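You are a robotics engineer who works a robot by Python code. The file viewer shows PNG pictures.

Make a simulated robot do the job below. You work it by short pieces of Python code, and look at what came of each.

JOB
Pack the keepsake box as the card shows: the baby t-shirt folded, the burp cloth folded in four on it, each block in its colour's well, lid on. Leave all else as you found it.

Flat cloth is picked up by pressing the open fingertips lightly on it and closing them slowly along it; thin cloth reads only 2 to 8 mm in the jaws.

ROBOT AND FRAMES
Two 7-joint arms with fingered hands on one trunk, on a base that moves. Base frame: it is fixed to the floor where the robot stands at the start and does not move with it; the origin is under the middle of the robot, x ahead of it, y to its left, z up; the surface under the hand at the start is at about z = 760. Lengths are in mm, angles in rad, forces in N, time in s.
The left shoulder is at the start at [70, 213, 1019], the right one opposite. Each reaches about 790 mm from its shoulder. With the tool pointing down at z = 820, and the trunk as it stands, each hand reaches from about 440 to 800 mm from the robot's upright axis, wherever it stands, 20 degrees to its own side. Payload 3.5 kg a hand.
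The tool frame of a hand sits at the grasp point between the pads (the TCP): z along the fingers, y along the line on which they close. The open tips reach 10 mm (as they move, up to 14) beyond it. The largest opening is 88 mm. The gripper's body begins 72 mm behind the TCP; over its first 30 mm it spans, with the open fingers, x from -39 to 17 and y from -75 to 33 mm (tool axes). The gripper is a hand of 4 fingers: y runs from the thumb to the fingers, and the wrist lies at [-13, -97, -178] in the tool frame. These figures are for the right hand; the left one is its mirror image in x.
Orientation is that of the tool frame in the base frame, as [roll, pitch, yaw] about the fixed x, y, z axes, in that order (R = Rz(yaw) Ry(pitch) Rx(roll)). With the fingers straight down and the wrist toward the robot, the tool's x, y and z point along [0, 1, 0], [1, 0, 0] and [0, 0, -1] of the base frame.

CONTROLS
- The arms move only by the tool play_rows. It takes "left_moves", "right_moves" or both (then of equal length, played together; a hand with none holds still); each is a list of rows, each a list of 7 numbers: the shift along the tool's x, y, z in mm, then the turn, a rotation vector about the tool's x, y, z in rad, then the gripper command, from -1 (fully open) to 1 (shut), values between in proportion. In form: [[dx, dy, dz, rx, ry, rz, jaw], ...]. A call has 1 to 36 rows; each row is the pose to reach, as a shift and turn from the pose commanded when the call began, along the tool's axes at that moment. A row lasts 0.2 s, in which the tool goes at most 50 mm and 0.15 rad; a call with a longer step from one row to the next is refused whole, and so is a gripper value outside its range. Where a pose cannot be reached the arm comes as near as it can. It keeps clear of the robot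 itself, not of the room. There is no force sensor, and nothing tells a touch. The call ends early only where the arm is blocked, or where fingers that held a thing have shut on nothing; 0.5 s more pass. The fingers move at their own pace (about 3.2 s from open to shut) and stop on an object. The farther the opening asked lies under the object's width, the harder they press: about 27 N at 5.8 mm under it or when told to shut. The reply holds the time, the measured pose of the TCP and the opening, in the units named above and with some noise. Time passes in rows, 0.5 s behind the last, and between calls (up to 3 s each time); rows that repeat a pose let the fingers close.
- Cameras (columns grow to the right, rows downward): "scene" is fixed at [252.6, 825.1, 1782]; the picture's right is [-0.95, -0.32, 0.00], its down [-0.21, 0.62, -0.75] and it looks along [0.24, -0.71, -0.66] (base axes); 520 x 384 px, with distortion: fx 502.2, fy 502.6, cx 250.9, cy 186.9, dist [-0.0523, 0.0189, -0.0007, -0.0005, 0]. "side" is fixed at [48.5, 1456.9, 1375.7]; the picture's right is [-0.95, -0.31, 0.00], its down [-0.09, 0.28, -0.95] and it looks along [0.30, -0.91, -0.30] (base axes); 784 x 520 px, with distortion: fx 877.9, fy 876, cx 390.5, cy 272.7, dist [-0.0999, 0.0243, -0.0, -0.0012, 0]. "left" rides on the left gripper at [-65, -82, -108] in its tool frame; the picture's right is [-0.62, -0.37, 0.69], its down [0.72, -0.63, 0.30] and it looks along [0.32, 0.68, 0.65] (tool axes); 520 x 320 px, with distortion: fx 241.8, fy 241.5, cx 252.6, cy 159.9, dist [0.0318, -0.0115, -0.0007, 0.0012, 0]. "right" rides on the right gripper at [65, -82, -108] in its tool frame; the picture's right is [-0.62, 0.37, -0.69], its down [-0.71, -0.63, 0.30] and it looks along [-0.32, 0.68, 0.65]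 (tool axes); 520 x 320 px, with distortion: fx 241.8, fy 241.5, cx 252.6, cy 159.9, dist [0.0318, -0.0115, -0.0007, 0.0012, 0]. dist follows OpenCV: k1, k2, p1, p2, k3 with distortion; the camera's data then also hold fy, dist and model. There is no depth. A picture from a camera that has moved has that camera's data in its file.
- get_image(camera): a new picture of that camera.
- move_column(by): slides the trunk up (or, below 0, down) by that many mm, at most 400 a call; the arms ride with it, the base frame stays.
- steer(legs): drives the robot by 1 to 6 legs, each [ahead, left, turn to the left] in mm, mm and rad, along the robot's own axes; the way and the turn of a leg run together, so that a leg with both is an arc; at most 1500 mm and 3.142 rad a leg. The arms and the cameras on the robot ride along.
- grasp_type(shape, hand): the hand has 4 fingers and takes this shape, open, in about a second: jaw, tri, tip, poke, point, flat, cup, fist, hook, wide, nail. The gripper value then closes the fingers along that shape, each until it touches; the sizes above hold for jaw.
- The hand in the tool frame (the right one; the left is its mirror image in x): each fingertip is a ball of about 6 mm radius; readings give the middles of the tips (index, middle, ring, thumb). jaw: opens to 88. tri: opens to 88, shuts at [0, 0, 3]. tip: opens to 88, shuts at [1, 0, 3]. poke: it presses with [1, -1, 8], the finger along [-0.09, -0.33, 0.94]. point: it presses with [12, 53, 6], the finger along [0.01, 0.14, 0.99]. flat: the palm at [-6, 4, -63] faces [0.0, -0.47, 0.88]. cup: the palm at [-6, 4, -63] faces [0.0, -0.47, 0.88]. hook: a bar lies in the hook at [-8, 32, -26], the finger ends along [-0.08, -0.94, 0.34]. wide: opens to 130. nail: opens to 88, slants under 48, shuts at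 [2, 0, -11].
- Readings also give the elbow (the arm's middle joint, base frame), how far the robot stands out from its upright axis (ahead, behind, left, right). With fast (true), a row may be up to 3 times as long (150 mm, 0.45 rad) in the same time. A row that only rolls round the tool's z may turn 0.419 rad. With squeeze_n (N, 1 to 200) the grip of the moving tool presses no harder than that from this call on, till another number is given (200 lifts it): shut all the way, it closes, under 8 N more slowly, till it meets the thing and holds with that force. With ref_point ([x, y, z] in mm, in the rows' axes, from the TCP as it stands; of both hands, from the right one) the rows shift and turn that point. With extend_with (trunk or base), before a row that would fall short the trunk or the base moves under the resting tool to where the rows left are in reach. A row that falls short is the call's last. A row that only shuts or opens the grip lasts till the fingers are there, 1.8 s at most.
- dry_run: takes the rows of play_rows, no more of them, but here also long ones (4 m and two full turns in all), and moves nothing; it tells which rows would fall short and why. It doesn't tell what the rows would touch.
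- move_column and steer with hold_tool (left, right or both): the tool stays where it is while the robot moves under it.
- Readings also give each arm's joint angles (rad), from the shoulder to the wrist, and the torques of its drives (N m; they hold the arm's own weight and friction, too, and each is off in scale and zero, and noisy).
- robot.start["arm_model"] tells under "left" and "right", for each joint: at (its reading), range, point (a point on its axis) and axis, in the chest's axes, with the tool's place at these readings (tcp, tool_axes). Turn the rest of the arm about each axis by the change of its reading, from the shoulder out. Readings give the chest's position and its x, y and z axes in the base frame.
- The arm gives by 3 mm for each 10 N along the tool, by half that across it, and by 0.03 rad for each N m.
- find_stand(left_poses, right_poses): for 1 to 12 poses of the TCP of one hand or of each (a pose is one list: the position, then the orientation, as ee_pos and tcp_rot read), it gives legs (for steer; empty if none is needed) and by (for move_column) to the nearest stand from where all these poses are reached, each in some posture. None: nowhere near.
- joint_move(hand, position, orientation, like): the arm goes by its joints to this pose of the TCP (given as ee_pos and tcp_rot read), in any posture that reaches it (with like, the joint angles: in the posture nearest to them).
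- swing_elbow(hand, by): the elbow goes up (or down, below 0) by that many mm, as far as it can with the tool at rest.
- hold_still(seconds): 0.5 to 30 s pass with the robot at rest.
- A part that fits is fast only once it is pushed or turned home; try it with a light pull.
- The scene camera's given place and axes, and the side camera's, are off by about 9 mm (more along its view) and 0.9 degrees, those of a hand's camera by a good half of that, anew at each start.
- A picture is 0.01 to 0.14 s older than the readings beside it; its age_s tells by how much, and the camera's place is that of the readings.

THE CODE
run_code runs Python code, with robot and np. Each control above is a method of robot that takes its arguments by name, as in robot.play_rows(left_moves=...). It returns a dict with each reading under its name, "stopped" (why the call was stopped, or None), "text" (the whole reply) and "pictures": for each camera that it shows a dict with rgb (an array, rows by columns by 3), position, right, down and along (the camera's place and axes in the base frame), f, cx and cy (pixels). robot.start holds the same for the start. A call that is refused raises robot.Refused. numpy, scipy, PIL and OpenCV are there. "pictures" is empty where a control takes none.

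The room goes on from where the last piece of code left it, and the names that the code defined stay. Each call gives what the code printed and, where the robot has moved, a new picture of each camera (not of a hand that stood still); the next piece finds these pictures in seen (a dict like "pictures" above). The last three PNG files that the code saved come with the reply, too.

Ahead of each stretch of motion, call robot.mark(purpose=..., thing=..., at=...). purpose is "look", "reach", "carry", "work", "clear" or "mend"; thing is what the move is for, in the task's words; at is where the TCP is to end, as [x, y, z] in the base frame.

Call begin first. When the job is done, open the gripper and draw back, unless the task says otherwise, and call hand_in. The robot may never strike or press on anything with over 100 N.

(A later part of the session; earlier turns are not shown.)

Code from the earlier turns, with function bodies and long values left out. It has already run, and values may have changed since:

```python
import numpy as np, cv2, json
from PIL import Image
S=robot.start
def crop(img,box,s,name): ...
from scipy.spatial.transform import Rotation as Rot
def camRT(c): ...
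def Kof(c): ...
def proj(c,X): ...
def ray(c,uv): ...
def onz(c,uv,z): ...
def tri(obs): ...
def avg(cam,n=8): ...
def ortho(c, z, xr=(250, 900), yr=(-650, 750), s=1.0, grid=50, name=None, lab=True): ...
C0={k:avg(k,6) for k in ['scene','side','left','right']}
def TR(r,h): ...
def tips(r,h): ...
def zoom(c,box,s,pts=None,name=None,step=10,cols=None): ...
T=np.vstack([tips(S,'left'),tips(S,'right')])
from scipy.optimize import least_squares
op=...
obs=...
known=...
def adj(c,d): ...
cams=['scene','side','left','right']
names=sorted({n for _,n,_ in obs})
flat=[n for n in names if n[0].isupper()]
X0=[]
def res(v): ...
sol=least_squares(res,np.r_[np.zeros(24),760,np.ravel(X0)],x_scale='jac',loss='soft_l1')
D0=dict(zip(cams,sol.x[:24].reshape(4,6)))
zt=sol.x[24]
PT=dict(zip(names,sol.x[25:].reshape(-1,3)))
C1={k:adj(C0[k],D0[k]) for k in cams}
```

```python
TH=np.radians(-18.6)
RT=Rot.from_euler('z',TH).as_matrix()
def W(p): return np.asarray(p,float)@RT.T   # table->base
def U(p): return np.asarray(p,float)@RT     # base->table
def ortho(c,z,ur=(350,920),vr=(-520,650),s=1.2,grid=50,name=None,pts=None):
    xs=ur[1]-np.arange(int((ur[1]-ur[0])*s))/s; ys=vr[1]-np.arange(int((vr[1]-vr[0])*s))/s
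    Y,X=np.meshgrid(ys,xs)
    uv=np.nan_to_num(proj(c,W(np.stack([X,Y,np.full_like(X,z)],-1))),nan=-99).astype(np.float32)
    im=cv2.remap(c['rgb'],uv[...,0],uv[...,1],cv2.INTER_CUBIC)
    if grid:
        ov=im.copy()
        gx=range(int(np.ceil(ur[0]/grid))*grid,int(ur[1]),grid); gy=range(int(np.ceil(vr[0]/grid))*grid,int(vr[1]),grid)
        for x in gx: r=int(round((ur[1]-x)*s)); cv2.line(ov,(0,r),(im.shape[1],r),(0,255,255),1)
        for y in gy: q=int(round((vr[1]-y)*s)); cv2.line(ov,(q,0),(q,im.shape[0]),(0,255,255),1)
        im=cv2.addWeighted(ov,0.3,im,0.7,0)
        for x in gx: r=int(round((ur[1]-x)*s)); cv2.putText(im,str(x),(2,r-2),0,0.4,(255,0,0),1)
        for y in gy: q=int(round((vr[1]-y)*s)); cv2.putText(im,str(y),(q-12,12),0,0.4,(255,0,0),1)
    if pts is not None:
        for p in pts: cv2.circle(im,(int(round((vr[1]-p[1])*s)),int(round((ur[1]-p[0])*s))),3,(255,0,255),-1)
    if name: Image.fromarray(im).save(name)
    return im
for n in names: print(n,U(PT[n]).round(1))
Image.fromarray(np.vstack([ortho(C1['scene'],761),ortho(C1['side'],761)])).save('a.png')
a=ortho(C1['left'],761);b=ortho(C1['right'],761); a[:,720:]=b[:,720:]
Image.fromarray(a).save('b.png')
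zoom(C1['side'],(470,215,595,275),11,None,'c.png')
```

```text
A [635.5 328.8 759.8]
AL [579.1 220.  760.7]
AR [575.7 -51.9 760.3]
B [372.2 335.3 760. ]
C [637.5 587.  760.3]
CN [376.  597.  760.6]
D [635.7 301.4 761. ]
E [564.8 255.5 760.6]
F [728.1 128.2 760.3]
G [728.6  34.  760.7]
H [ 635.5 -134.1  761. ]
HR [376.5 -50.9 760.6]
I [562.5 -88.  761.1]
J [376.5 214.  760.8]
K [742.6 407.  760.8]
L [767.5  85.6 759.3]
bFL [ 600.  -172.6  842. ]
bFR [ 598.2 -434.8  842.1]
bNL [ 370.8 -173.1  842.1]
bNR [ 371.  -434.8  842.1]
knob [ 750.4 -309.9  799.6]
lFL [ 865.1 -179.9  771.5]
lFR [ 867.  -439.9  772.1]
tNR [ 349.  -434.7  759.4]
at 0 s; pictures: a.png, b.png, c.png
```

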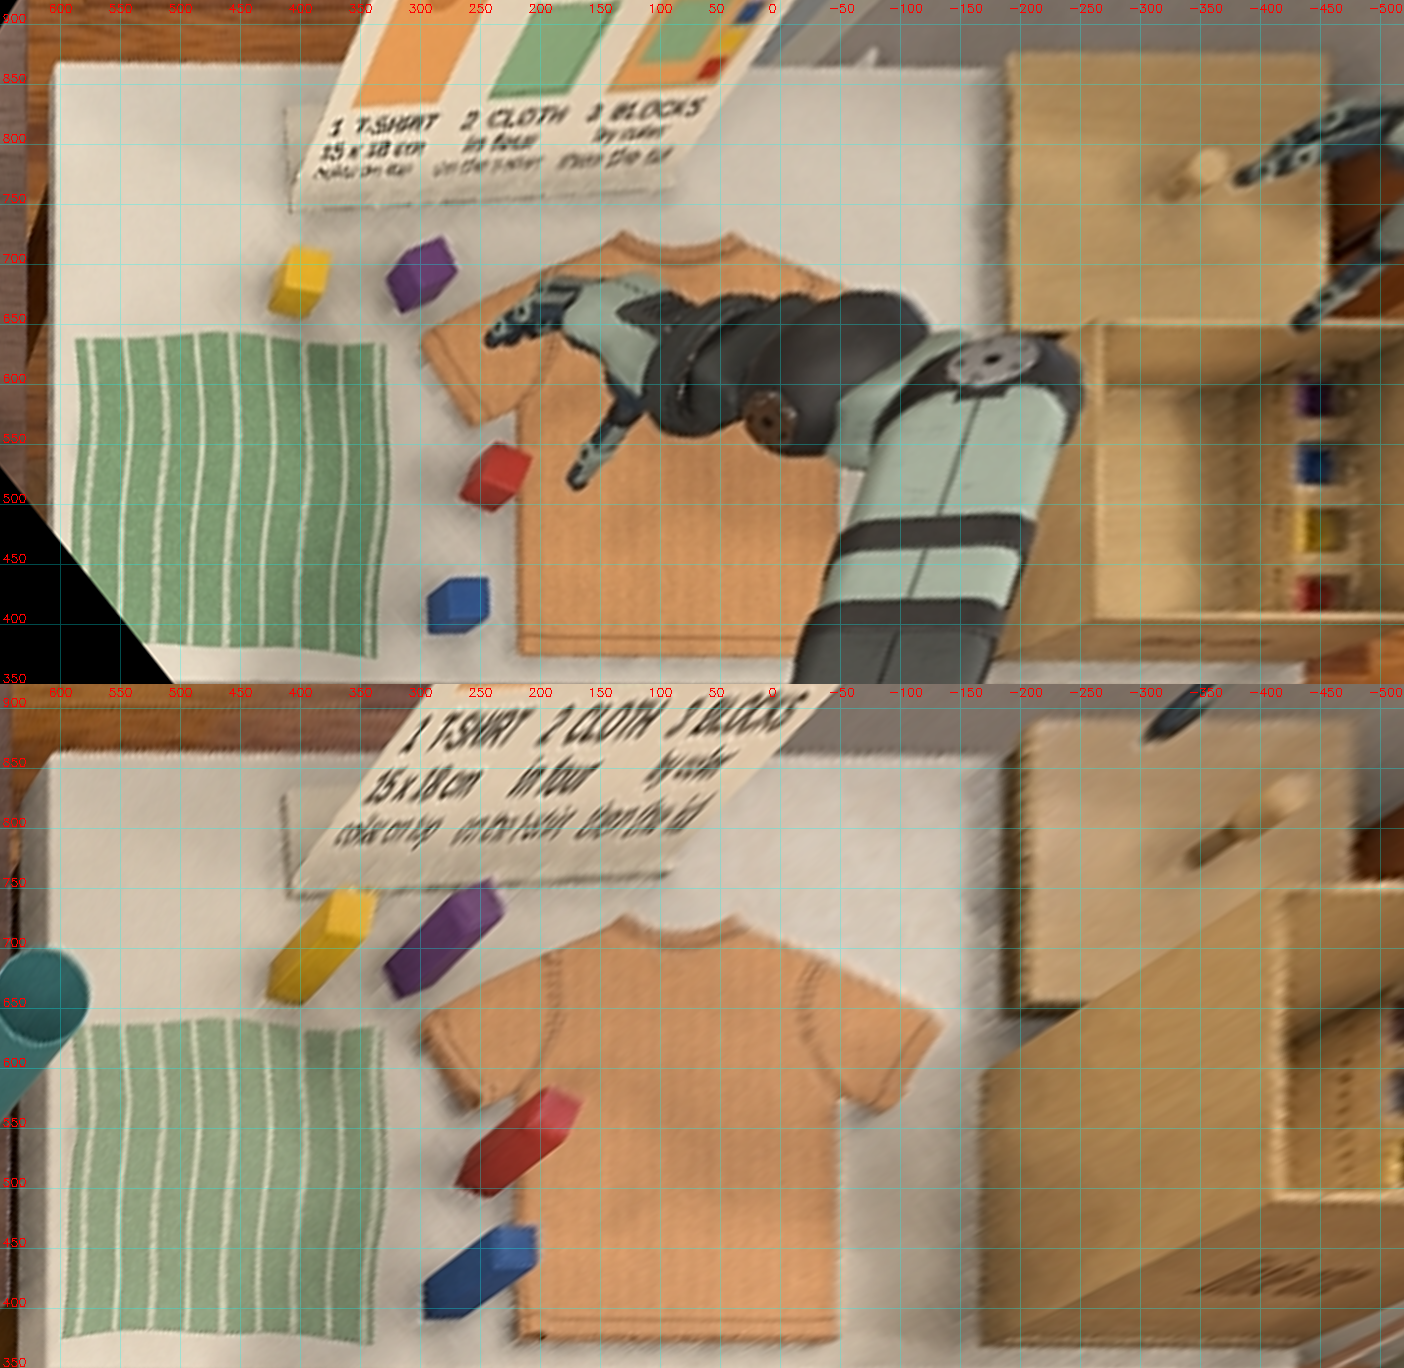

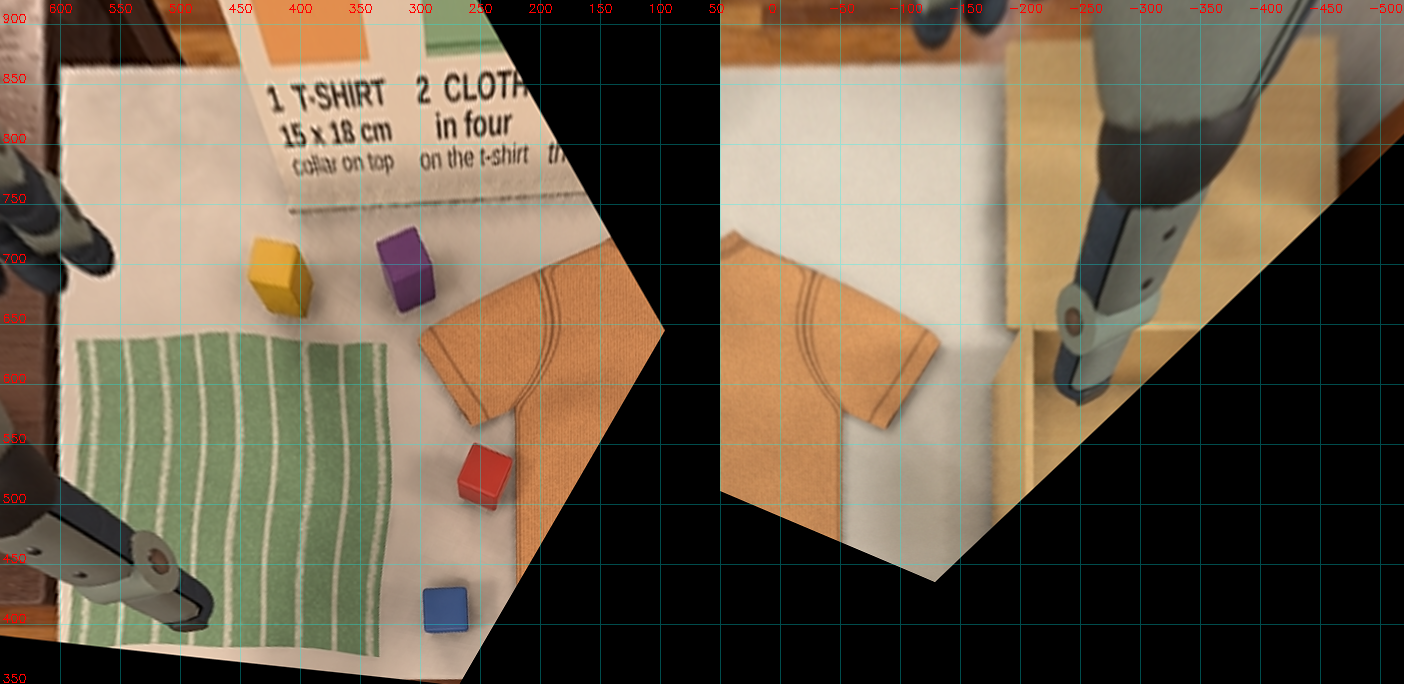

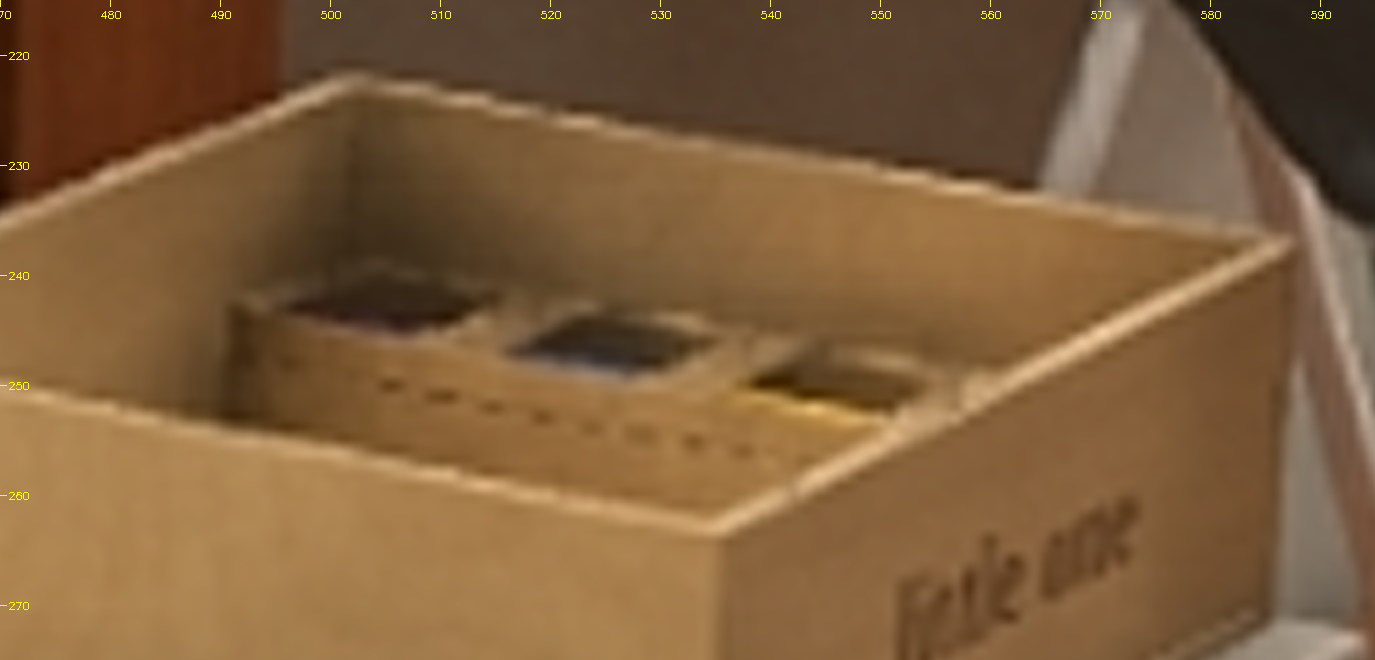

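```python
for k in ['left','right','side']:
    C0[k]=avg(k,16); C1[k]=adj(C0[k],D0[k])
Image.fromarray(np.vstack([zoom(C1['right'],(30,0,200,100),7),zoom(C1['right'],(70,120,240,230),7)])).save('a.png')
zoom(C1['side'],(275,270,515,380),6,None,'b.png')
zoom(C1['left'],(230,60,520,320),4.5,None,'c.png')
# floor-level items
for n,uv in dict(wall_floor_a=(185,170),baseL=(325,378),baseF=(362,342),baseR=(420,343)).items(): print(n,U(onz(C1['scene'],uv,0)).round())
print('plate',U(tri([(C1['scene'],(274,6)),(C1['side'],(415,92))])[0]), tri([(C1['scene'],(274,6)),(C1['side'],(415,92))])[1])
print('cup',U(tri([(C1['scene'],(67,384)),(C1['side'],(142,396))])[0]), tri([(C1['scene'],(67,384)),(C1['side'],(142,396))])[1])
for n,a,b in [('cardTL',(83,203),(171,239)),('cardTR',(172,138),(284,205))]:
    X,e=tri([(C1['scene'],a),(C1['side'],b)]);print(n,U(X).round(),e)
```

```text
wall_floor_a [1542. -626.    0.]
baseL [289. -59.   0.]
baseF [ 252. -282.    0.]
baseR [  64. -422.    0.]
plate [ 896.714 -482.915 1134.499] [np.float64(1.9167140092359303), np.float64(1.9167140092361428)]
cup [539.289 702.423 829.362] [np.float64(1.517565807761764), np.float64(1.5175658077618213)]
cardTL [806. 414. 955.] [np.float64(0.8901860325343192), np.float64(0.8901860325344206)]
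cardTR [827.  91. 953.] [np.float64(0.1991024417952739), np.float64(0.19910244179534667)]
at 0 s; pictures: a.png, b.png, c.png
```

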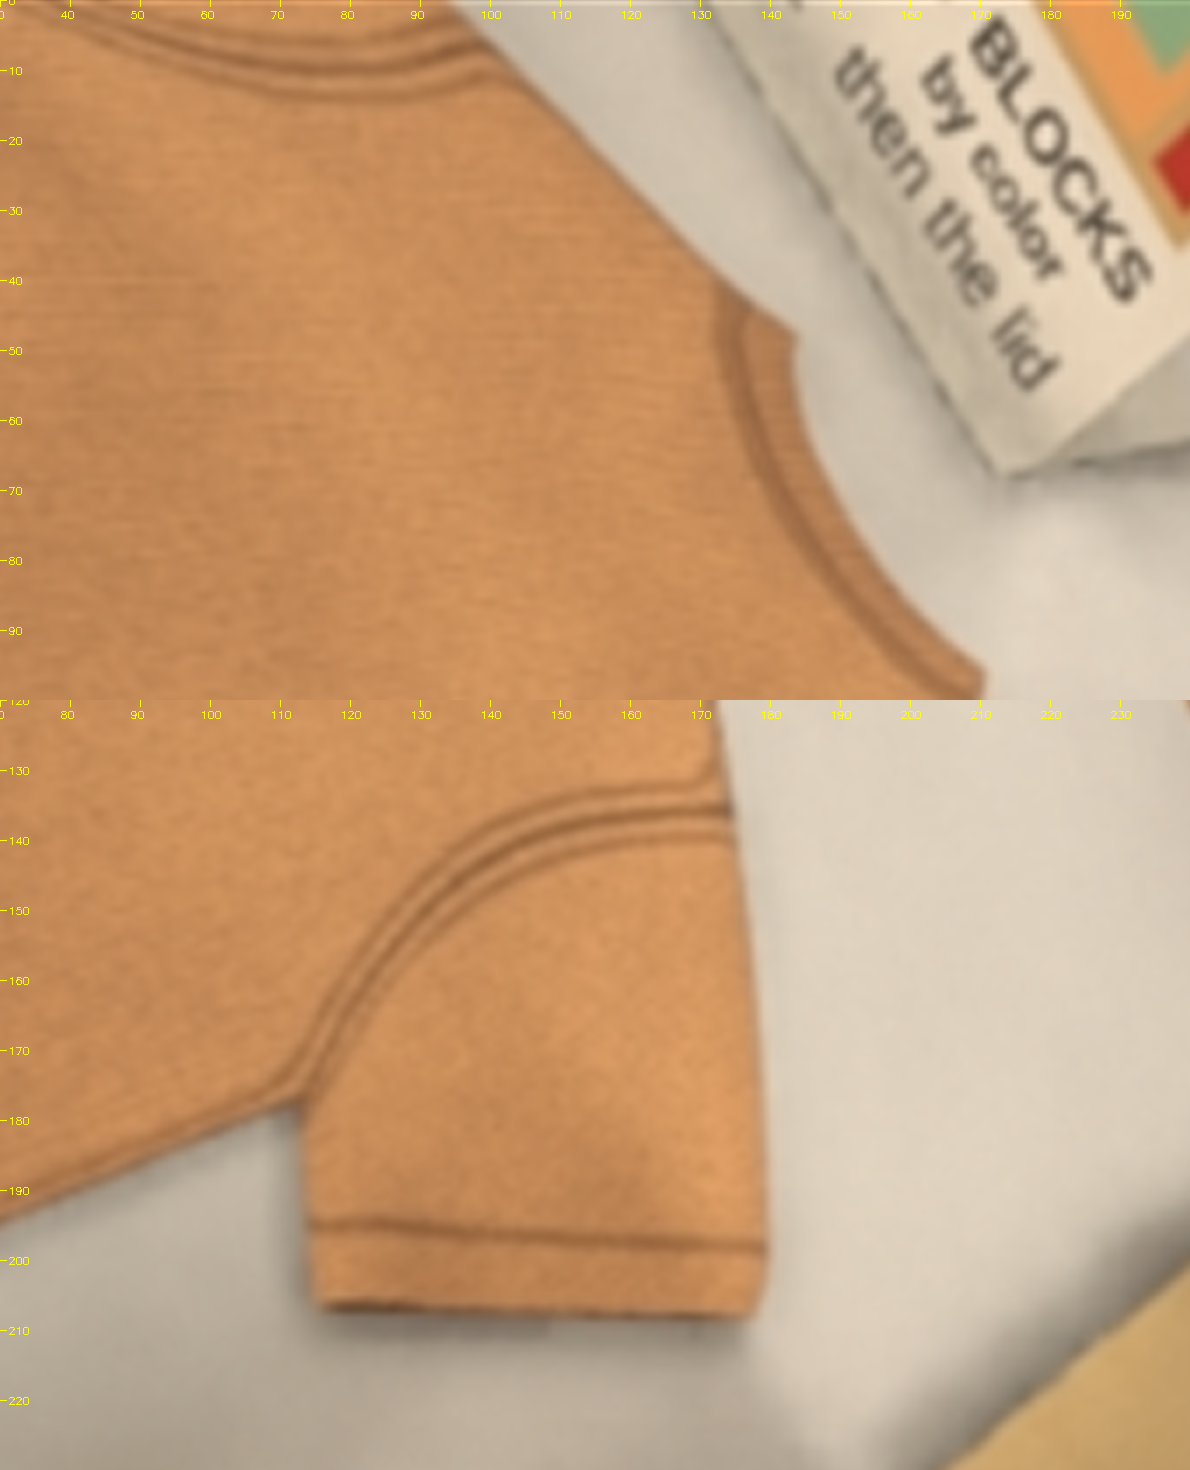

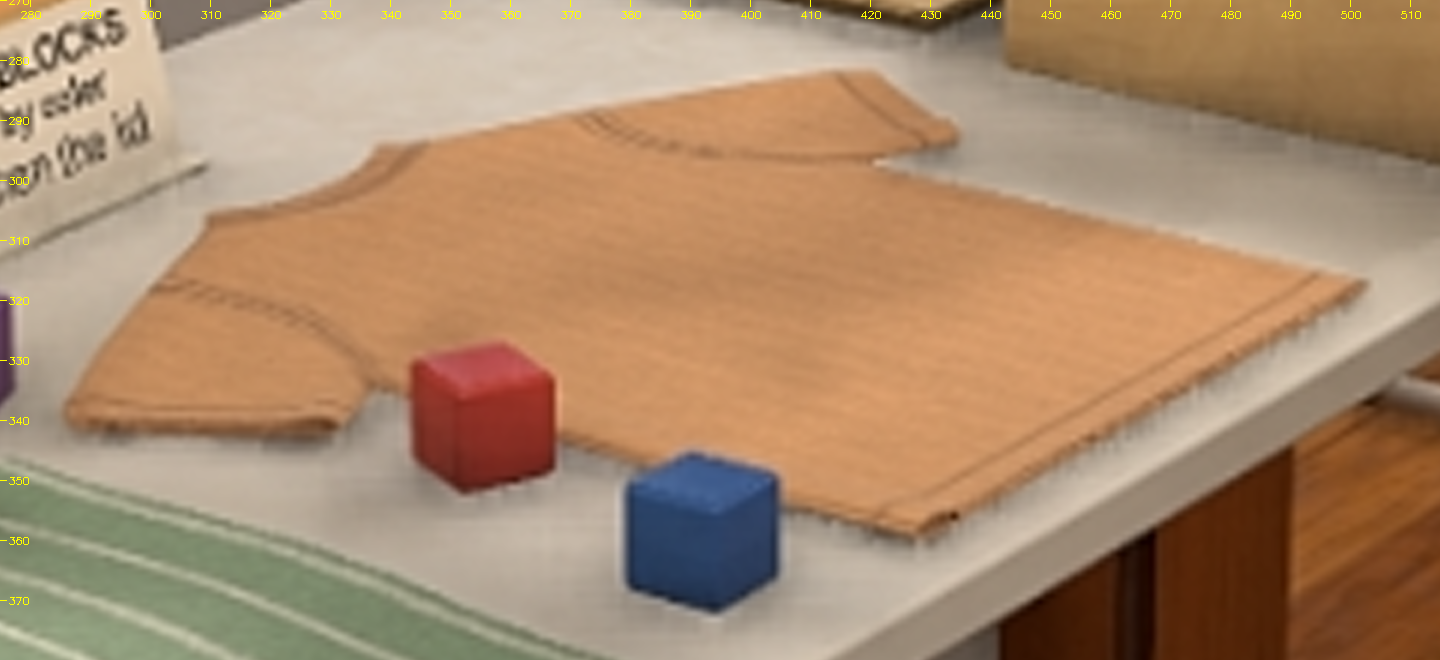

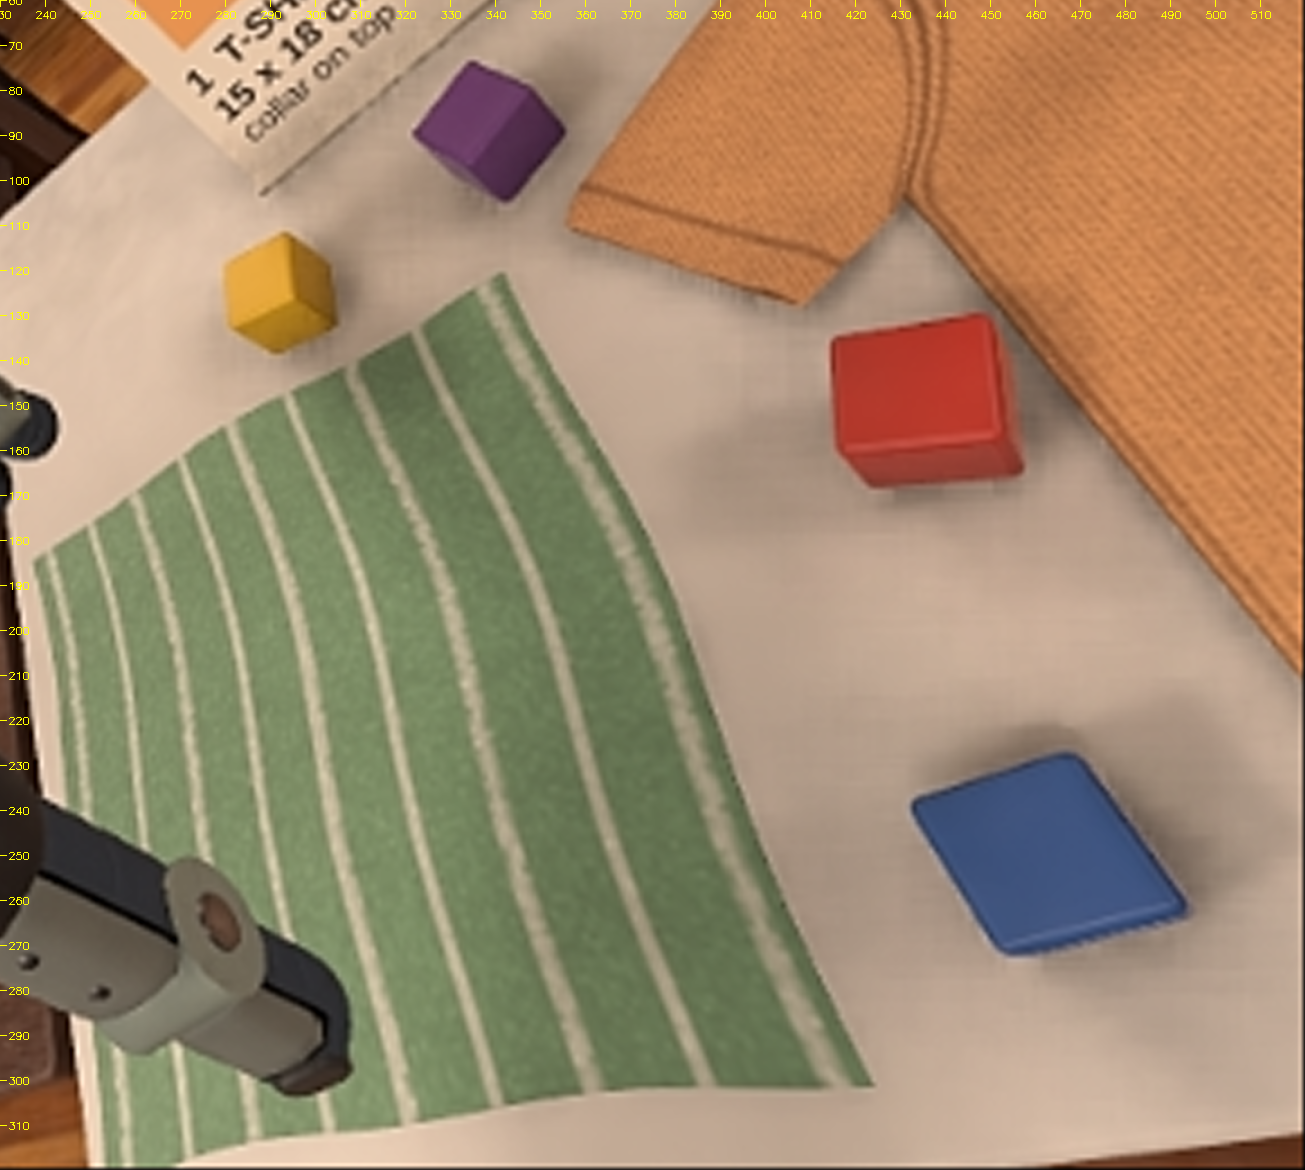

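```python
AM=S['arm_model']
def rodr(a,t):
    K=np.array([[0,-a[2],a[1]],[a[2],0,-a[0]],[-a[1],a[0],0]]); return np.eye(3)+np.sin(t)*K+(1-np.cos(t))*K@K
MD={}
for h in AM:
    m=AM[h]; ax=np.array(m['axis']);ax/=np.linalg.norm(ax,axis=1)[:,None]
    Rt=np.array(m['tool_axes']).T; u_,s_,v_=np.linalg.svd(Rt)
    MD[h]=dict(at=np.array(m['at']),rg=np.array(m['range']),pt=np.array(m['point']),ax=ax,tcp=np.array(m['tcp']),R=u_@v_)
def fk(h,q):
    m=MD[h];R=np.eye(3);t=np.zeros(3);ps=[];axs=[]
    for i in range(7):
        ps.append(R@m['pt'][i]+t);axs.append(R@m['ax'][i])
        Ri=rodr(m['ax'][i],q[i]-m['at'][i]); t=R@(m['pt'][i]-Ri@m['pt'][i])+t;R=R@Ri
    return R@m['tcp']+t,R@m['R'],np.array(ps),np.array(axs)
def jac(h,q):
    p,R,ps,axs=fk(h,q); return np.vstack([np.cross(axs,p-ps).T,axs.T]),p,R,ps
def ik(h,p,R,q0,it=60,center=0.05):
    m=MD[h];q=np.array(q0,float);lo,hi=m['rg'][:,0]+0.03,m['rg'][:,1]-0.03
    for i in range(it):
        J,pp,RR,ps=jac(h,q); J[:3]/=300
        e=np.r_[(p-pp)/300,Rot.from_matrix(R@RR.T).as_rotvec()]
        g=-(1/(hi+0.05-q)**2-1/(q-lo+0.05)**2)*0.02
        g=np.clip(g,-1,1)*(center*4 if i<it-10 else 0)
        Ji=J.T@np.linalg.inv(J@J.T+0.002*np.eye(6))
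        dq=Ji@e+(np.eye(7)-np.linalg.pinv(J)@J)@g
        dq*=min(1,0.3/(np.abs(dq).max()+1e-9)); q=np.clip(q+dq,lo,hi)
    pp,RR,ps,_=fk(h,q)
    return q,np.linalg.norm(p-pp),Rot.from_matrix(R@RR.T).magnitude(),ps
RD=np.array([[0,1,0],[1,0,0],[0,0,-1.]]).T
def ori(yaw=0,pitch=0,roll=0,wu=0,wv=0):
    # table frame. yaw: fingers' direction from +u, ccw (deg); pitch>0: tips swing toward the finger side (wrist lower); wu,wv: extra turns about table u, v
    return Rot.from_euler('x',wu,degrees=True).as_matrix()@Rot.from_euler('y',wv,degrees=True).as_matrix()@Rot.from_euler('z',yaw,degrees=True).as_matrix()@Rot.from_euler('y',-pitch,degrees=True).as_matrix()@Rot.from_euler('x',roll,degrees=True).as_matrix()@RD
def test(h,poses,stand,q0=None,verbose=True):
    bu,bv,bh,cz=stand; Rb=Rot.from_euler('z',bh,degrees=True).as_matrix(); c=np.array([bu,bv,cz])
    q=MD[h]['at'] if q0 is None else q0; out=[];worst=9
    for p,R in poses:
        q,e,er,ps=ik(h,Rb.T@(np.array(p)-c),Rb.T@R,q)
        mg=np.minimum(q-MD[h]['rg'][:,0],MD[h]['rg'][:,1]-q)
        el=Rb@ps[3]+c
        worst=min(worst,mg.min() if e<2 else -e/100)
        if verbose: print(h,np.round(p),'err %.1f %.3f'%(e,er),'q',q.round(2),'marg %.2f j%d'%(mg.min(),mg.argmin()+1),'elbow',el.round())
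    return worst
z=768
for st in [(0,82,0,1019),(-40,82,0,1100)]:
    print('stand',st)
    for yw in [-90,-45]:
        print('left hand yaw',yw)
        test('left',[((610,275,z),ori(yw)),((610,40,z),ori(yw)),((395,205,z),ori(yw)),((395,110,z),ori(yw)),((395,-40,z),ori(yw)),((610,-110,z),ori(yw)),((700,150,z),ori(yw))],st)
for x,y in [(447,150),(475,150),(490,150),(272,150)]:
    p,d=ray(C1['side'],(x,y));p=U(p);d=U(d);print('wall',x,(p+d*(-483-p[1])/d[1]).round())
for x,y in [(295,50),(325,50),(190,50)]:
    p,d=ray(C1['scene'],(x,y));p=U(p);d=U(d);print('wall sc',x,(p+d*(-483-p[1])/d[1]).round())
```

```text
stand (0, 82, 0, 1019)
left hand yaw -90
left [610 275 768] err 0.0 0.000 q [ 1.77  0.37  0.58  0.8   0.02 -1.15 -1.77] marg 0.76 j4 elbow [ 347.  387. 1052.]
left [610  40 768] err 0.0 0.000 q [ 1.66 -0.11  0.67  0.56  0.04 -1.02 -1.46] marg 0.29 j2 elbow [ 359.  245. 1025.]
left [395 205 768] err 0.0 0.000 q [ 2.25  0.64  0.46  2.08  0.12 -0.37 -1.75] marg 0.43 j4 elbow [ 273.  462. 1154.]
left [395 110 768] err 0.0 0.000 q [ 2.11  0.45  0.71  2.03  0.18 -0.23 -1.55] marg 0.48 j4 elbow [ 314.  406. 1142.]
left [395 -40 768] err 0.0 0.000 q [ 1.93  0.07  1.01  1.74  0.34 -0.17 -1.35] marg 0.47 j2 elbow [ 350.  292. 1110.]
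left [ 610 -110  768] err 68.1 0.128 q [ 1.51 -0.37  0.6   0.14  0.   -1.06 -1.23] marg 0.03 j2 elbow [334. 173. 979.]
left [700 150 768] err 51.9 0.051 q [ 1.49 -0.05  0.67  0.1   0.   -1.34 -1.59] marg 0.06 j4 elbow [359. 263. 975.]
left hand yaw -45
left [610 275 768] err 0.0 0.000 q [ 1.97  0.56  0.65  1.37  0.24 -0.36 -1.27] marg 0.96 j2 elbow [ 315.  438. 1099.]
left [610  40 768] err 0.0 0.000 q [ 1.84  0.05  0.9   1.16  0.44 -0.2  -0.99] marg 0.45 j2 elbow [ 357.  287. 1080.]
left [395 205 768] err 0.0 0.000 q [ 2.13  0.85  0.77  2.35  0.51  0.32 -1.08] marg 0.16 j4 elbow [ 257.  503. 1114.]
left [395 110 768] err 0.0 0.000 q [ 2.04  0.47  0.94  2.27  0.59  0.43 -0.74] marg 0.24 j4 elbow [ 319.  408. 1128.]
left [395 -40 768] err 0.0 0.000 q [ 1.91 -0.02  1.18  1.91  0.81  0.38 -0.48] marg 0.38 j2 elbow [ 348.  263. 1108.]
left [ 610 -110  768] err 89.4 0.139 q [ 1.68 -0.37  0.57  0.49  0.33 -0.52 -0.65] marg 0.03 j2 elbow [ 338.  174. 1026.]
left [700 150 768] err 0.0 0.000 q [ 1.69  0.02  0.54  0.56  0.09 -0.68 -0.93] marg 0.42 j2 elbow [ 363.  286. 1030.]
stand (-40, 82, 0, 1100)
left hand yaw -90
left [610 275 768] err 24.1 0.023 q [ 1.36  0.17  0.68  0.14 -0.   -1.35 -1.83] marg 0.10 j4 elbow [ 311.  327. 1019.]
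left [610  40 768] err 39.8 0.048 q [ 1.49 -0.13  0.66  0.43 -0.   -0.96 -1.52] marg 0.27 j2 elbow [ 315.  240. 1055.]
left [395 205 768] err 0.0 0.000 q [ 1.97  0.51  0.43  1.8  -0.03 -0.37 -1.81] marg 0.71 j4 elbow [ 280.  430. 1179.]
left [395 110 768] err 0.0 0.000 q [ 1.87  0.34  0.64  1.76  0.07 -0.25 -1.66] marg 0.74 j2 elbow [ 305.  378. 1164.]
left [395 -40 768] err 0.0 0.000 q [ 1.7   0.01  0.93  1.47  0.29 -0.21 -1.53] marg 0.41 j2 elbow [ 322.  274. 1123.]
left [ 610 -110  768] err 88.2 0.146 q [ 1.49 -0.3   0.64  0.36 -0.01 -0.84 -1.31] marg 0.11 j2 elbow [ 302.  193. 1055.]
left [700 150 768] err 99.8 0.096 q [ 1.49  0.04  0.71  0.36  0.   -1.09 -1.66] marg 0.33 j4 elbow [ 320.  289. 1054.]
left hand yaw -45
left [610 275 768] err 0.0 0.000 q [ 1.67  0.41  0.64  0.96  0.09 -0.46 -1.26] marg 0.81 j2 elbow [ 306.  396. 1106.]
left [610  40 768] err 0.0 0.000 q [ 1.55 -0.13  0.77  0.65  0.31 -0.37 -1.06] marg 0.27 j2 elbow [ 317.  238. 1075.]
left [395 205 768] err 0.0 0.000 q [ 1.9   0.71  0.65  2.09  0.22  0.34 -1.27] marg 0.42 j4 elbow [ 258.  474. 1155.]
left [395 110 768] err 0.0 0.000 q [ 1.81  0.42  0.83  2.02  0.37  0.45 -1.  ] marg 0.50 j4 elbow [ 302.  396. 1147.]
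left [395 -40 768] err 0.0 0.000 q [ 1.63  0.    1.12  1.67  0.67  0.46 -0.8 ] marg 0.40 j2 elbow [ 323.  270. 1107.]
left [ 610 -110  768] err 116.6 0.167 q [ 1.51 -0.37  0.14  0.43 -0.01 -0.45 -0.31] marg 0.03 j2 elbow [ 299.  185. 1056.]
left [700 150 768] err 42.1 0.041 q [ 1.5  -0.01  0.52  0.43 -0.   -0.61 -0.93] marg 0.39 j4 elbow [ 320.  279. 1056.]
wall 447 [ 793. -483.  993.]
wall 475 [ 710. -483. 1002.]
wall 490 [ 666. -483. 1007.]
wall 272 [1413. -483.  930.]
wall sc 295 [ 804. -483. 1006.]
wall sc 325 [ 690. -483. 1042.]
wall sc 190 [1301. -483.  849.]
at 0 s; pictures: none, as the robot has not moved
```

```python
last=S; CMD={}; GAP={'left':88.,'right':88.}
def pose(h,r=None):
    p,R=TR(r or last,h); return U(p),RT.T@R
def sync(hs=('left','right')):
    for h in hs: CMD[h]=pose(h)
def base(r=None):
    x,y,a=(r or last)['robot x, y, heading']; p=U([x,y,0]); return p[0],p[1],a-TH
def leg_to(u,v,hd=0):
    bu,bv,a=base(); dth=np.radians(hd)-a
    d=Rot.from_euler('z',-a).as_matrix()[:2,:2]@np.array([u-bu,v-bv])
    if abs(dth)>1e-4:
        M=np.array([[np.sin(dth),-(1-np.cos(dth))],[1-np.cos(dth),np.sin(dth)]])/dth; d=np.linalg.solve(M,d)
    return [float(d[0]),float(d[1]),float(dth)]
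def report(r=None):
    r=r or last
    print('t',r['t'],'stopped',r['stopped'],'base',np.round(base(r),3),'chest z',r['chest position'][2])
    for h in ['left','right']:
        p,R=pose(h,r)
        s=''
        if h in CMD: s='meas-cmd %s rot %.3f'%((p-CMD[h][0]).round(1),Rot.from_matrix(R@CMD[h][1].T).magnitude())
        print(h,p.round(1),s,'gap',r[h+'_finger_gap'],'\n   q',np.round(r[h+'_joint angles'],2),'tau',r[h+'_joint torques'],'\n   tips',r[h+'_fingertips'])
def mark(purpose,thing,at): robot.mark(purpose=purpose,thing=thing,at=[float(x) for x in W(at)])
print(leg_to(10,82))
mark('reach','baby t-shirt',(540,268,997))
last=robot.steer(legs=[leg_to(10,82)])
sync(); report(); print(last['text'])
```

```text
[22.89578339985476, 80.68390955682916, -0.3206312408709453]
t 1.6 stopped None base [12.572 81.781 -0.001] chest z 1018.7
left [539.7 269.2 997.2] meas-cmd [0. 0. 0.] rot 0.000 gap 87.6 
   q [ 2.66  0.51  0.79  1.81  0.96 -0.25 -0.36] tau [10.26, -3.47, 4.1, -3.98, -0.5, 0.4, -0.08] 
   tips [[-4.8, 49.2, 2.1], [9.0, 49.9, 2.9], [22.9, 50.3, 0.1], [0.6, -50.1, 1.3]]
right [ 486.3 -210.7  997.3] meas-cmd [0. 0. 0.] rot 0.000 gap 87.6 
   q [ 2.72  0.96  0.91  1.95  1.25 -0.18 -0.65] tau [8.48, -6.69, 5.63, -3.45, -0.7, 0.36, -0.04] 
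   tips [[5.1, 49.6, 2.3], [-8.8, 50.6, 2.3], [-22.8, 50.2, -0.1], [0.3, -50.6, 1.0]]
t: 1.6
left_ee_pos: [597.4, 83.0, 997.2]
left_tcp_rot: [-3.133, -0.009, 1.25]
left_finger_gap: 87.6
left_shape: jaw
left_fingertips: [[-4.8, 49.2, 2.1], [9.0, 49.9, 2.9], [22.9, 50.3, 0.1], [0.6, -50.1, 1.3]]
left_joint angles: [2.655, 0.513, 0.791, 1.806, 0.962, -0.251, -0.356]
left_joint torques: [10.26, -3.47, 4.1, -3.98, -0.5, 0.4, -0.08]
left_elbow: [344.9, 330.9, 1246.1]
right_ee_pos: [393.7, -354.8, 997.3]
right_tcp_rot: [-3.135, 0.003, 1.248]
right_finger_gap: 87.6
right_shape: jaw
right_fingertips: [[5.1, 49.6, 2.3], [-8.8, 50.6, 2.3], [-22.8, 50.2, -0.1], [0.3, -50.6, 1.0]]
right_joint angles: [2.723, 0.96, 0.911, 1.953, 1.255, -0.176, -0.646]
right_joint torques: [8.48, -6.69, 5.63, -3.45, -0.7, 0.36, -0.04]
right_elbow: [49.0, -394.1, 1183.9]
trunk travel left (down, up): [-582.0, 258.0]
robot x, y, heading: [38.0, 73.5, -0.326]
stands out: [590.0, 260.0, 410.0, 520.0]
chest position: [36.6, 74.2, 1018.7]
chest axes: [[0.9483, -0.3173, -0.0022], [0.3173, 0.9483, 0.0014], [0.0017, -0.002, 1.0]]
at 2 s; pictures: scene, right, left, side
```

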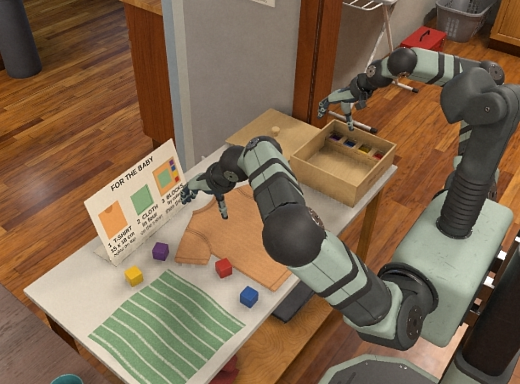

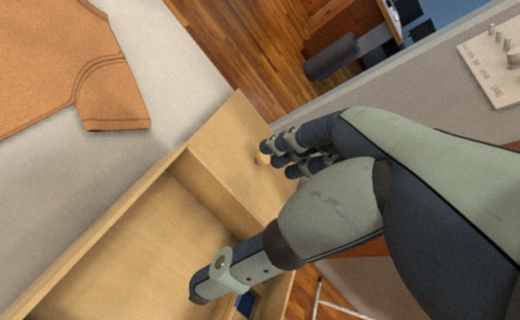

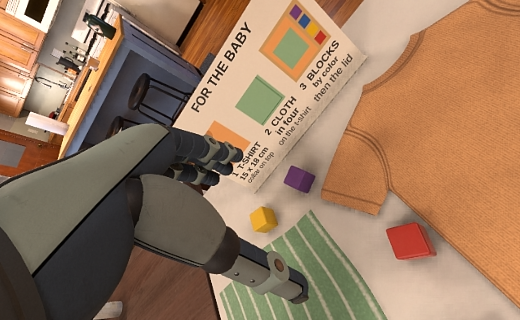

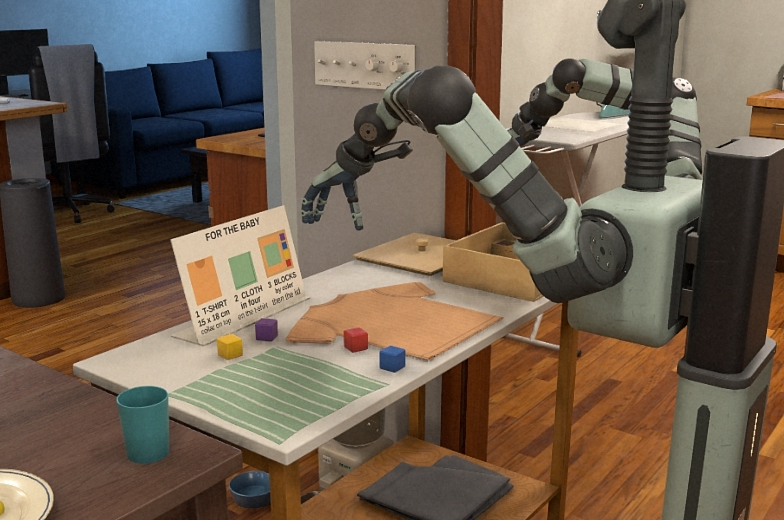

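```python
from scipy.interpolate import PchipInterpolator, CubicSpline
from scipy.spatial.transform import Slerp
def cam(k,n=4):
    c=avg(k,n); o=adj(c,D0[k]); o['raw']=c; return o
V1={k:cam(k,8) for k in cams}
def jaw(g): return float(np.clip(1-g/44.,-1,1))
def track(h,wps,ts=None):
    # returns f(s), s in 0..1 through the waypoints (pos,R,gap), starting at the commanded pose
    P=[CMD[h][0]]+[np.array(w[0],float) for w in wps]; Rs=[CMD[h][1]]
    G=[GAP[h]]
    for w in wps:
        Rs.append(Rs[-1] if len(w)<2 or w[1] is None else w[1]); G.append(G[-1] if len(w)<3 or w[2] is None else w[2])
    if ts is None:
        d=[max(np.linalg.norm(P[i+1]-P[i])/50,Rot.from_matrix(Rs[i+1]@Rs[i].T).magnitude()/0.15,0.05) for i in range(len(wps))]
        ts=np.cumsum(d)/np.sum(d)
    t=np.r_[0,ts]
    fp=PchipInterpolator(t,np.array(P)); sl=Slerp(t,Rot.from_matrix(Rs))
    return lambda s:(fp(np.clip(s,0,1)),sl(np.clip(s,0,1)).as_matrix(),float(np.interp(s,t,G)))
def ease(n,a=0.25):
    x=(np.arange(n)+0.5)/n; v=np.minimum(1,np.minimum(x/a,(1-x)/a))*0.85+0.15
    return np.cumsum(v)/v.sum()
def sample(fs,vmax=45,wmax=0.14,n=None,nmin=2):
    for N in ([n] if n else range(nmin,80)):
        out={h:[f(s) for s in ease(N)] for h,f in fs.items()}; ok=True
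        for h,l in out.items():
            l=[fs[h](0)]+l
            for a,b in zip(l,l[1:]):
                if np.linalg.norm(a[0]-b[0])>vmax or Rot.from_matrix(a[1]@b[1].T).magnitude()>wmax: ok=False
        if ok or n: return out
def torows(h,l):
    p0,R0=CMD[h]
    return [[float(x) for x in np.r_[R0.T@(np.array(p)-p0),Rot.from_matrix(R0.T@R).as_rotvec(),jaw(g)]] for p,R,g in l]
def play(seq,dry=False,quiet=False,**kw):
    global last
    a={h+'_moves':torows(h,l) for h,l in seq.items()}
    if dry:
        r=robot.dry_run(**a); print(r['text']); return r
    last=robot.play_rows(**a,**kw)
    for h,l in seq.items(): CMD[h]=(np.array(l[-1][0],float),l[-1][1]); GAP[h]=l[-1][2]
    if last['stopped'] or not quiet: print('rows',len(l)); report()
    if last['stopped']: print(last['text'])
    return last
def move(left=None,right=None,dry=False,ts=None,vmax=45,wmax=0.14,n=None,nmin=2,**kw):
    fs={h:track(h,w,ts) for h,w in (('left',left),('right',right)) if w}
    return play(sample(fs,vmax,wmax,n,nmin),dry,**kw)
def stand_now():
    b=base(); return (b[0]-3,b[1],np.degrees(b[2]),last['chest position'][2])
def qnow(h): return np.array(last[h+'_joint angles'])
st=stand_now(); z=772
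test('left',[((617,259,z),ori(-85)),((617,157,z+80),ori(-85,wu=10)),((617,72,z+12),ori(-85,wu=25))],st,qnow('left'))
for yw in (10,30,45):
    test('right',[((394,202,z),ori(yw)),((394,157,z+35),ori(yw,wu=15)),((394,112,z+10),ori(yw,wu=30))],st,qnow('right'))
L=[((617,259,z),ori(-85),30),((617,157,z+80),ori(-85,wu=10)),((617,72,z+12),ori(-85,wu=25))]
R_=[((394,202,z),ori(35),30),((394,157,z+35),ori(35,wu=15)),((394,112,z+10),ori(35,wu=30))]
move(L,R_,dry=True,ts=[.6,.8,1])
ortho(V1['left'],762,(420,800),(0,450),2.5,25,'a.png')
ortho(V1['right'],762,(400,800),(-300,150),2.5,25,'b.png')
```

```text
left [617 259 772] err 0.0 0.000 q [ 1.83  0.39  0.6   0.94  0.06 -1.02 -1.72] marg 0.79 j2 elbow [ 353.  392. 1068.]
left [617 157 852] err 0.0 0.000 q [ 2.02  0.11  0.58  0.95  0.19 -1.02 -1.51] marg 0.51 j2 elbow [ 353.  310. 1127.]
left [617  72 784] err 0.0 0.000 q [ 1.78 -0.31  0.25  0.52  0.01 -1.13 -1.16] marg 0.09 j2 elbow [ 355.  197. 1050.]
right [394 202 772] err 0.0 0.000 q [ 2.02 -0.33  1.22  1.83  1.24  0.31  0.42] marg 0.07 j2 elbow [ 325.  -10. 1127.]
right [394 157 807] err 0.0 0.000 q [ 2.14 -0.02  1.15  2.19  0.99  0.49  0.52] marg 0.32 j4 elbow [ 331.  -99. 1168.]
right [394 112 782] err 0.0 0.000 q [1.88 0.42 1.04 2.36 0.6  0.85 0.04] marg 0.15 j4 elbow [ 348. -228. 1091.]
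right [394 202 772] err 0.0 0.000 q [ 1.96 -0.14  1.22  1.93  1.03  0.42 -0.04] marg 0.26 j2 elbow [ 347.  -62. 1120.]
right [394 157 807] err 0.0 0.000 q [ 1.97  0.23  1.19  2.23  0.79  0.6  -0.14] marg 0.29 j4 elbow [ 351. -172. 1123.]
right [394 112 782] err 0.0 0.000 q [ 1.65  0.68  1.09  2.34  0.18  0.71 -0.86] marg 0.18 j4 elbow [ 322. -297. 1027.]
right [394 202 772] err 0.0 0.000 q [ 1.94 -0.03  1.18  1.95  0.81  0.39 -0.42] marg 0.38 j2 elbow [ 354.  -97. 1117.]
right [394 157 807] err 0.0 0.000 q [ 1.9   0.37  1.17  2.21  0.55  0.52 -0.64] marg 0.30 j4 elbow [ 349. -213. 1101.]
right [394 112 782] err 0.0 0.000 q [ 1.61  0.75  1.07  2.28  0.04  0.48 -1.23] marg 0.23 j4 elbow [ 310. -314. 1015.]
every row is in reach
left fingertips at the last pose, as now bent (base frame): [[593.0, -169.0, 762.0], [606.0, -173.0, 761.0], [619.0, -177.0, 765.0], [618.0, -83.0, 805.0]]
right fingertips at the last pose, as now bent (base frame): [[453.0, -3.0, 796.0], [459.0, -14.0, 790.0], [463.0, -28.0, 787.0], [362.0, -29.0, 767.0]]
at 2 s; pictures: scene, side, a.png, b.png
```

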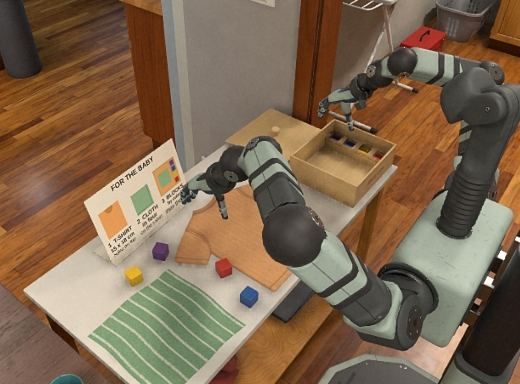

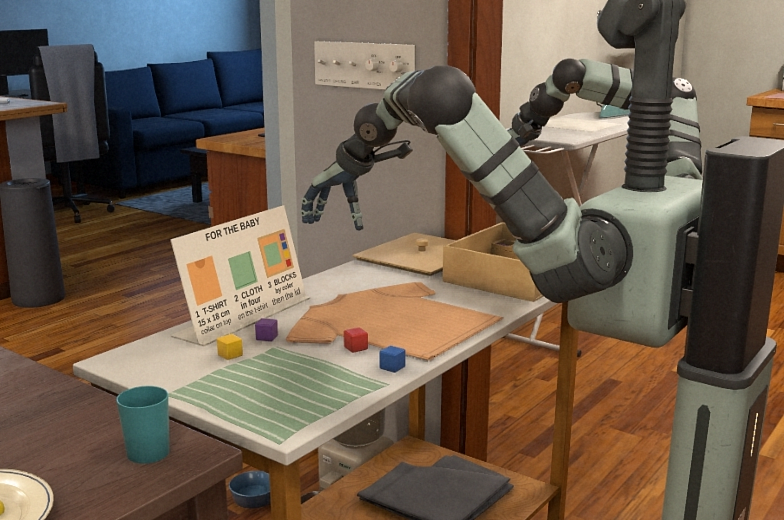

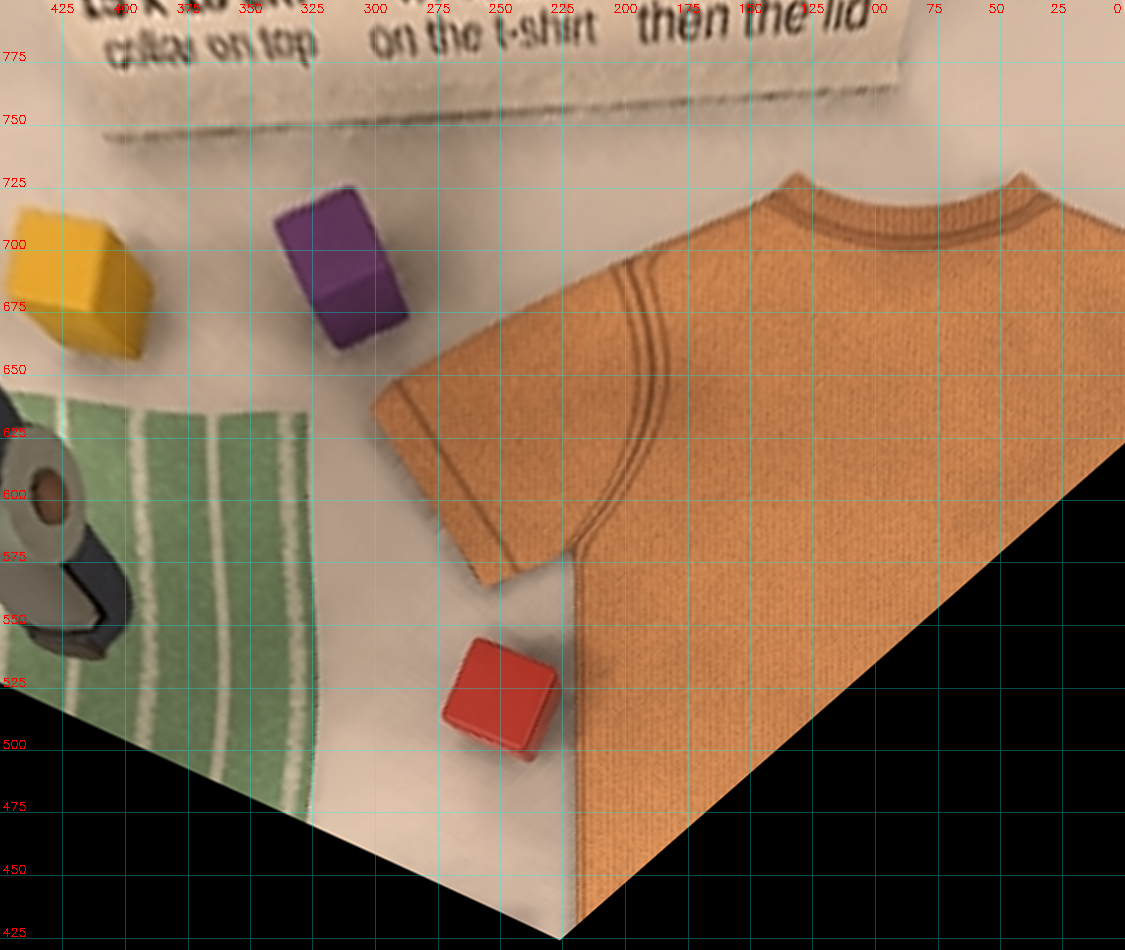

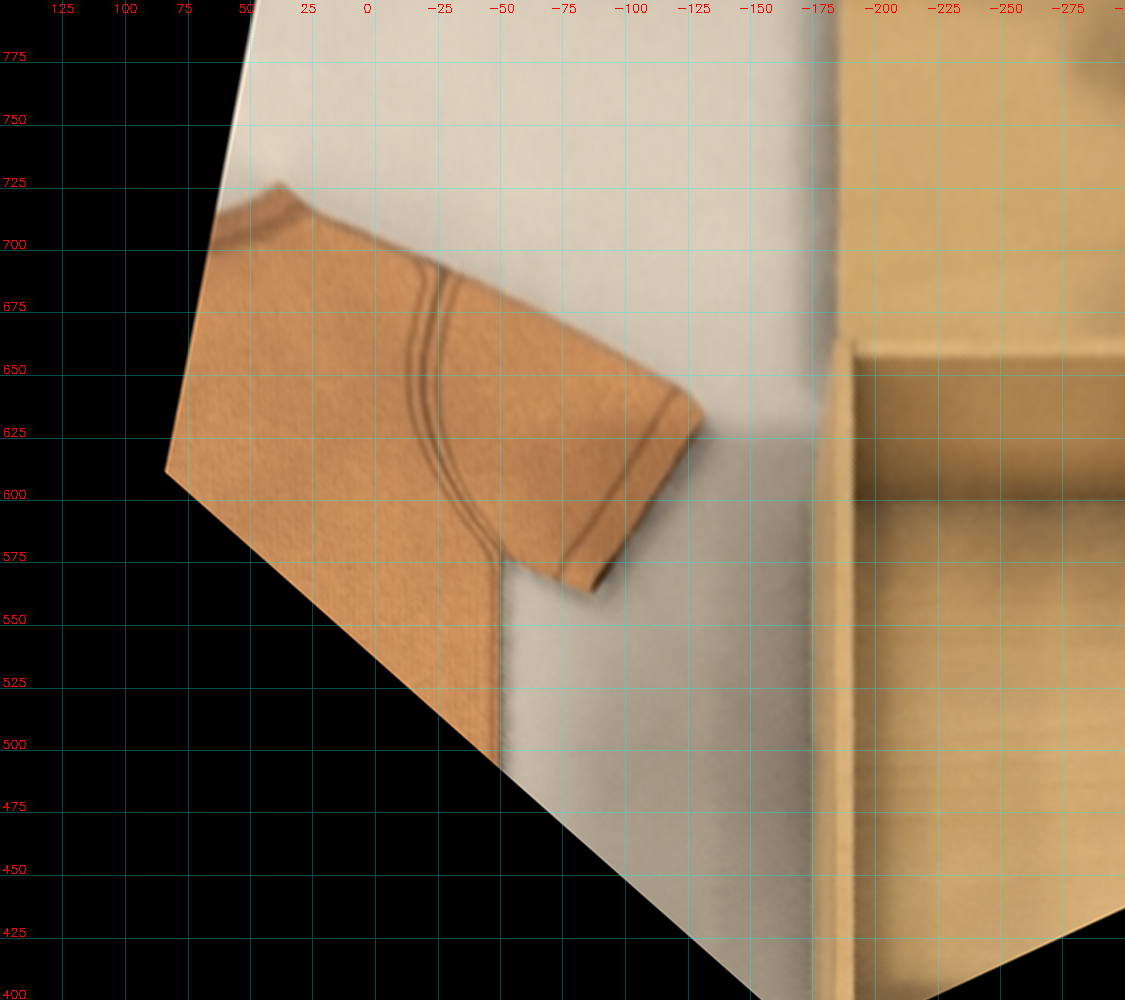

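```python
mark('reach','baby t-shirt',(617,261,795))
move([((600,263,860),ori(-65),36),((617,261,795),ori(-80),30)],[((420,110,880),ori(28),36),((396,203,795),ori(35),30)],ts=[.72,1])
def tipsU(h): return U(tips(last,h))
def look(k,z,ur,vr,s=3,grid=25,name=None,pts=None,n=4):
    c=cam(k,n); V[k]=c; return ortho(c,z,ur,vr,s,grid,name,pts)
V={}
a=look('left',763,(520,720),(150,350),3.2,pts=tipsU('left'))
b=look('right',763,(330,530),(100,300),3.2,pts=tipsU('right'))
Image.fromarray(np.hstack([a,b])).save('a.png')
Image.fromarray(np.hstack([zoom(V['left'],(170,100,340,320),4,tips(last,'left')),zoom(V['right'],(170,100,340,320),4,tips(last,'right'))])).save('b.png')
```

```text
rows 15
t 5.6 stopped None base [12.572 81.781 -0.001] chest z 1018.3
left [617.5 262.  796. ] meas-cmd [0.5 1.  1. ] rot 0.002 gap 29.9 
   q [ 1.93  0.44  0.6   1.07  0.11 -0.93 -1.66] tau [16.78, -1.66, 3.82, -2.96, -0.74, 0.02, 0.01] 
   tips [[-4.7, 21.5, 4.1], [8.7, 21.2, 2.9], [22.9, 22.1, 0.5], [-0.5, -21.6, 1.4]]
right [395.7 204.1 794.8] meas-cmd [-0.3  1.1 -0.2] rot 0.004 gap 30.4 
   q [ 2.15 -0.14  1.14  1.98  0.84  0.32 -0.06] tau [12.02, 3.52, 5.01, -2.15, -0.13, 0.49, 0.02] 
   tips [[5.0, 21.0, 2.4], [-9.1, 20.5, 3.3], [-23.3, 22.7, 0.0], [-0.3, -21.9, 2.7]]
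at 6 s; pictures: scene, right, left, side, a.png, b.png
```

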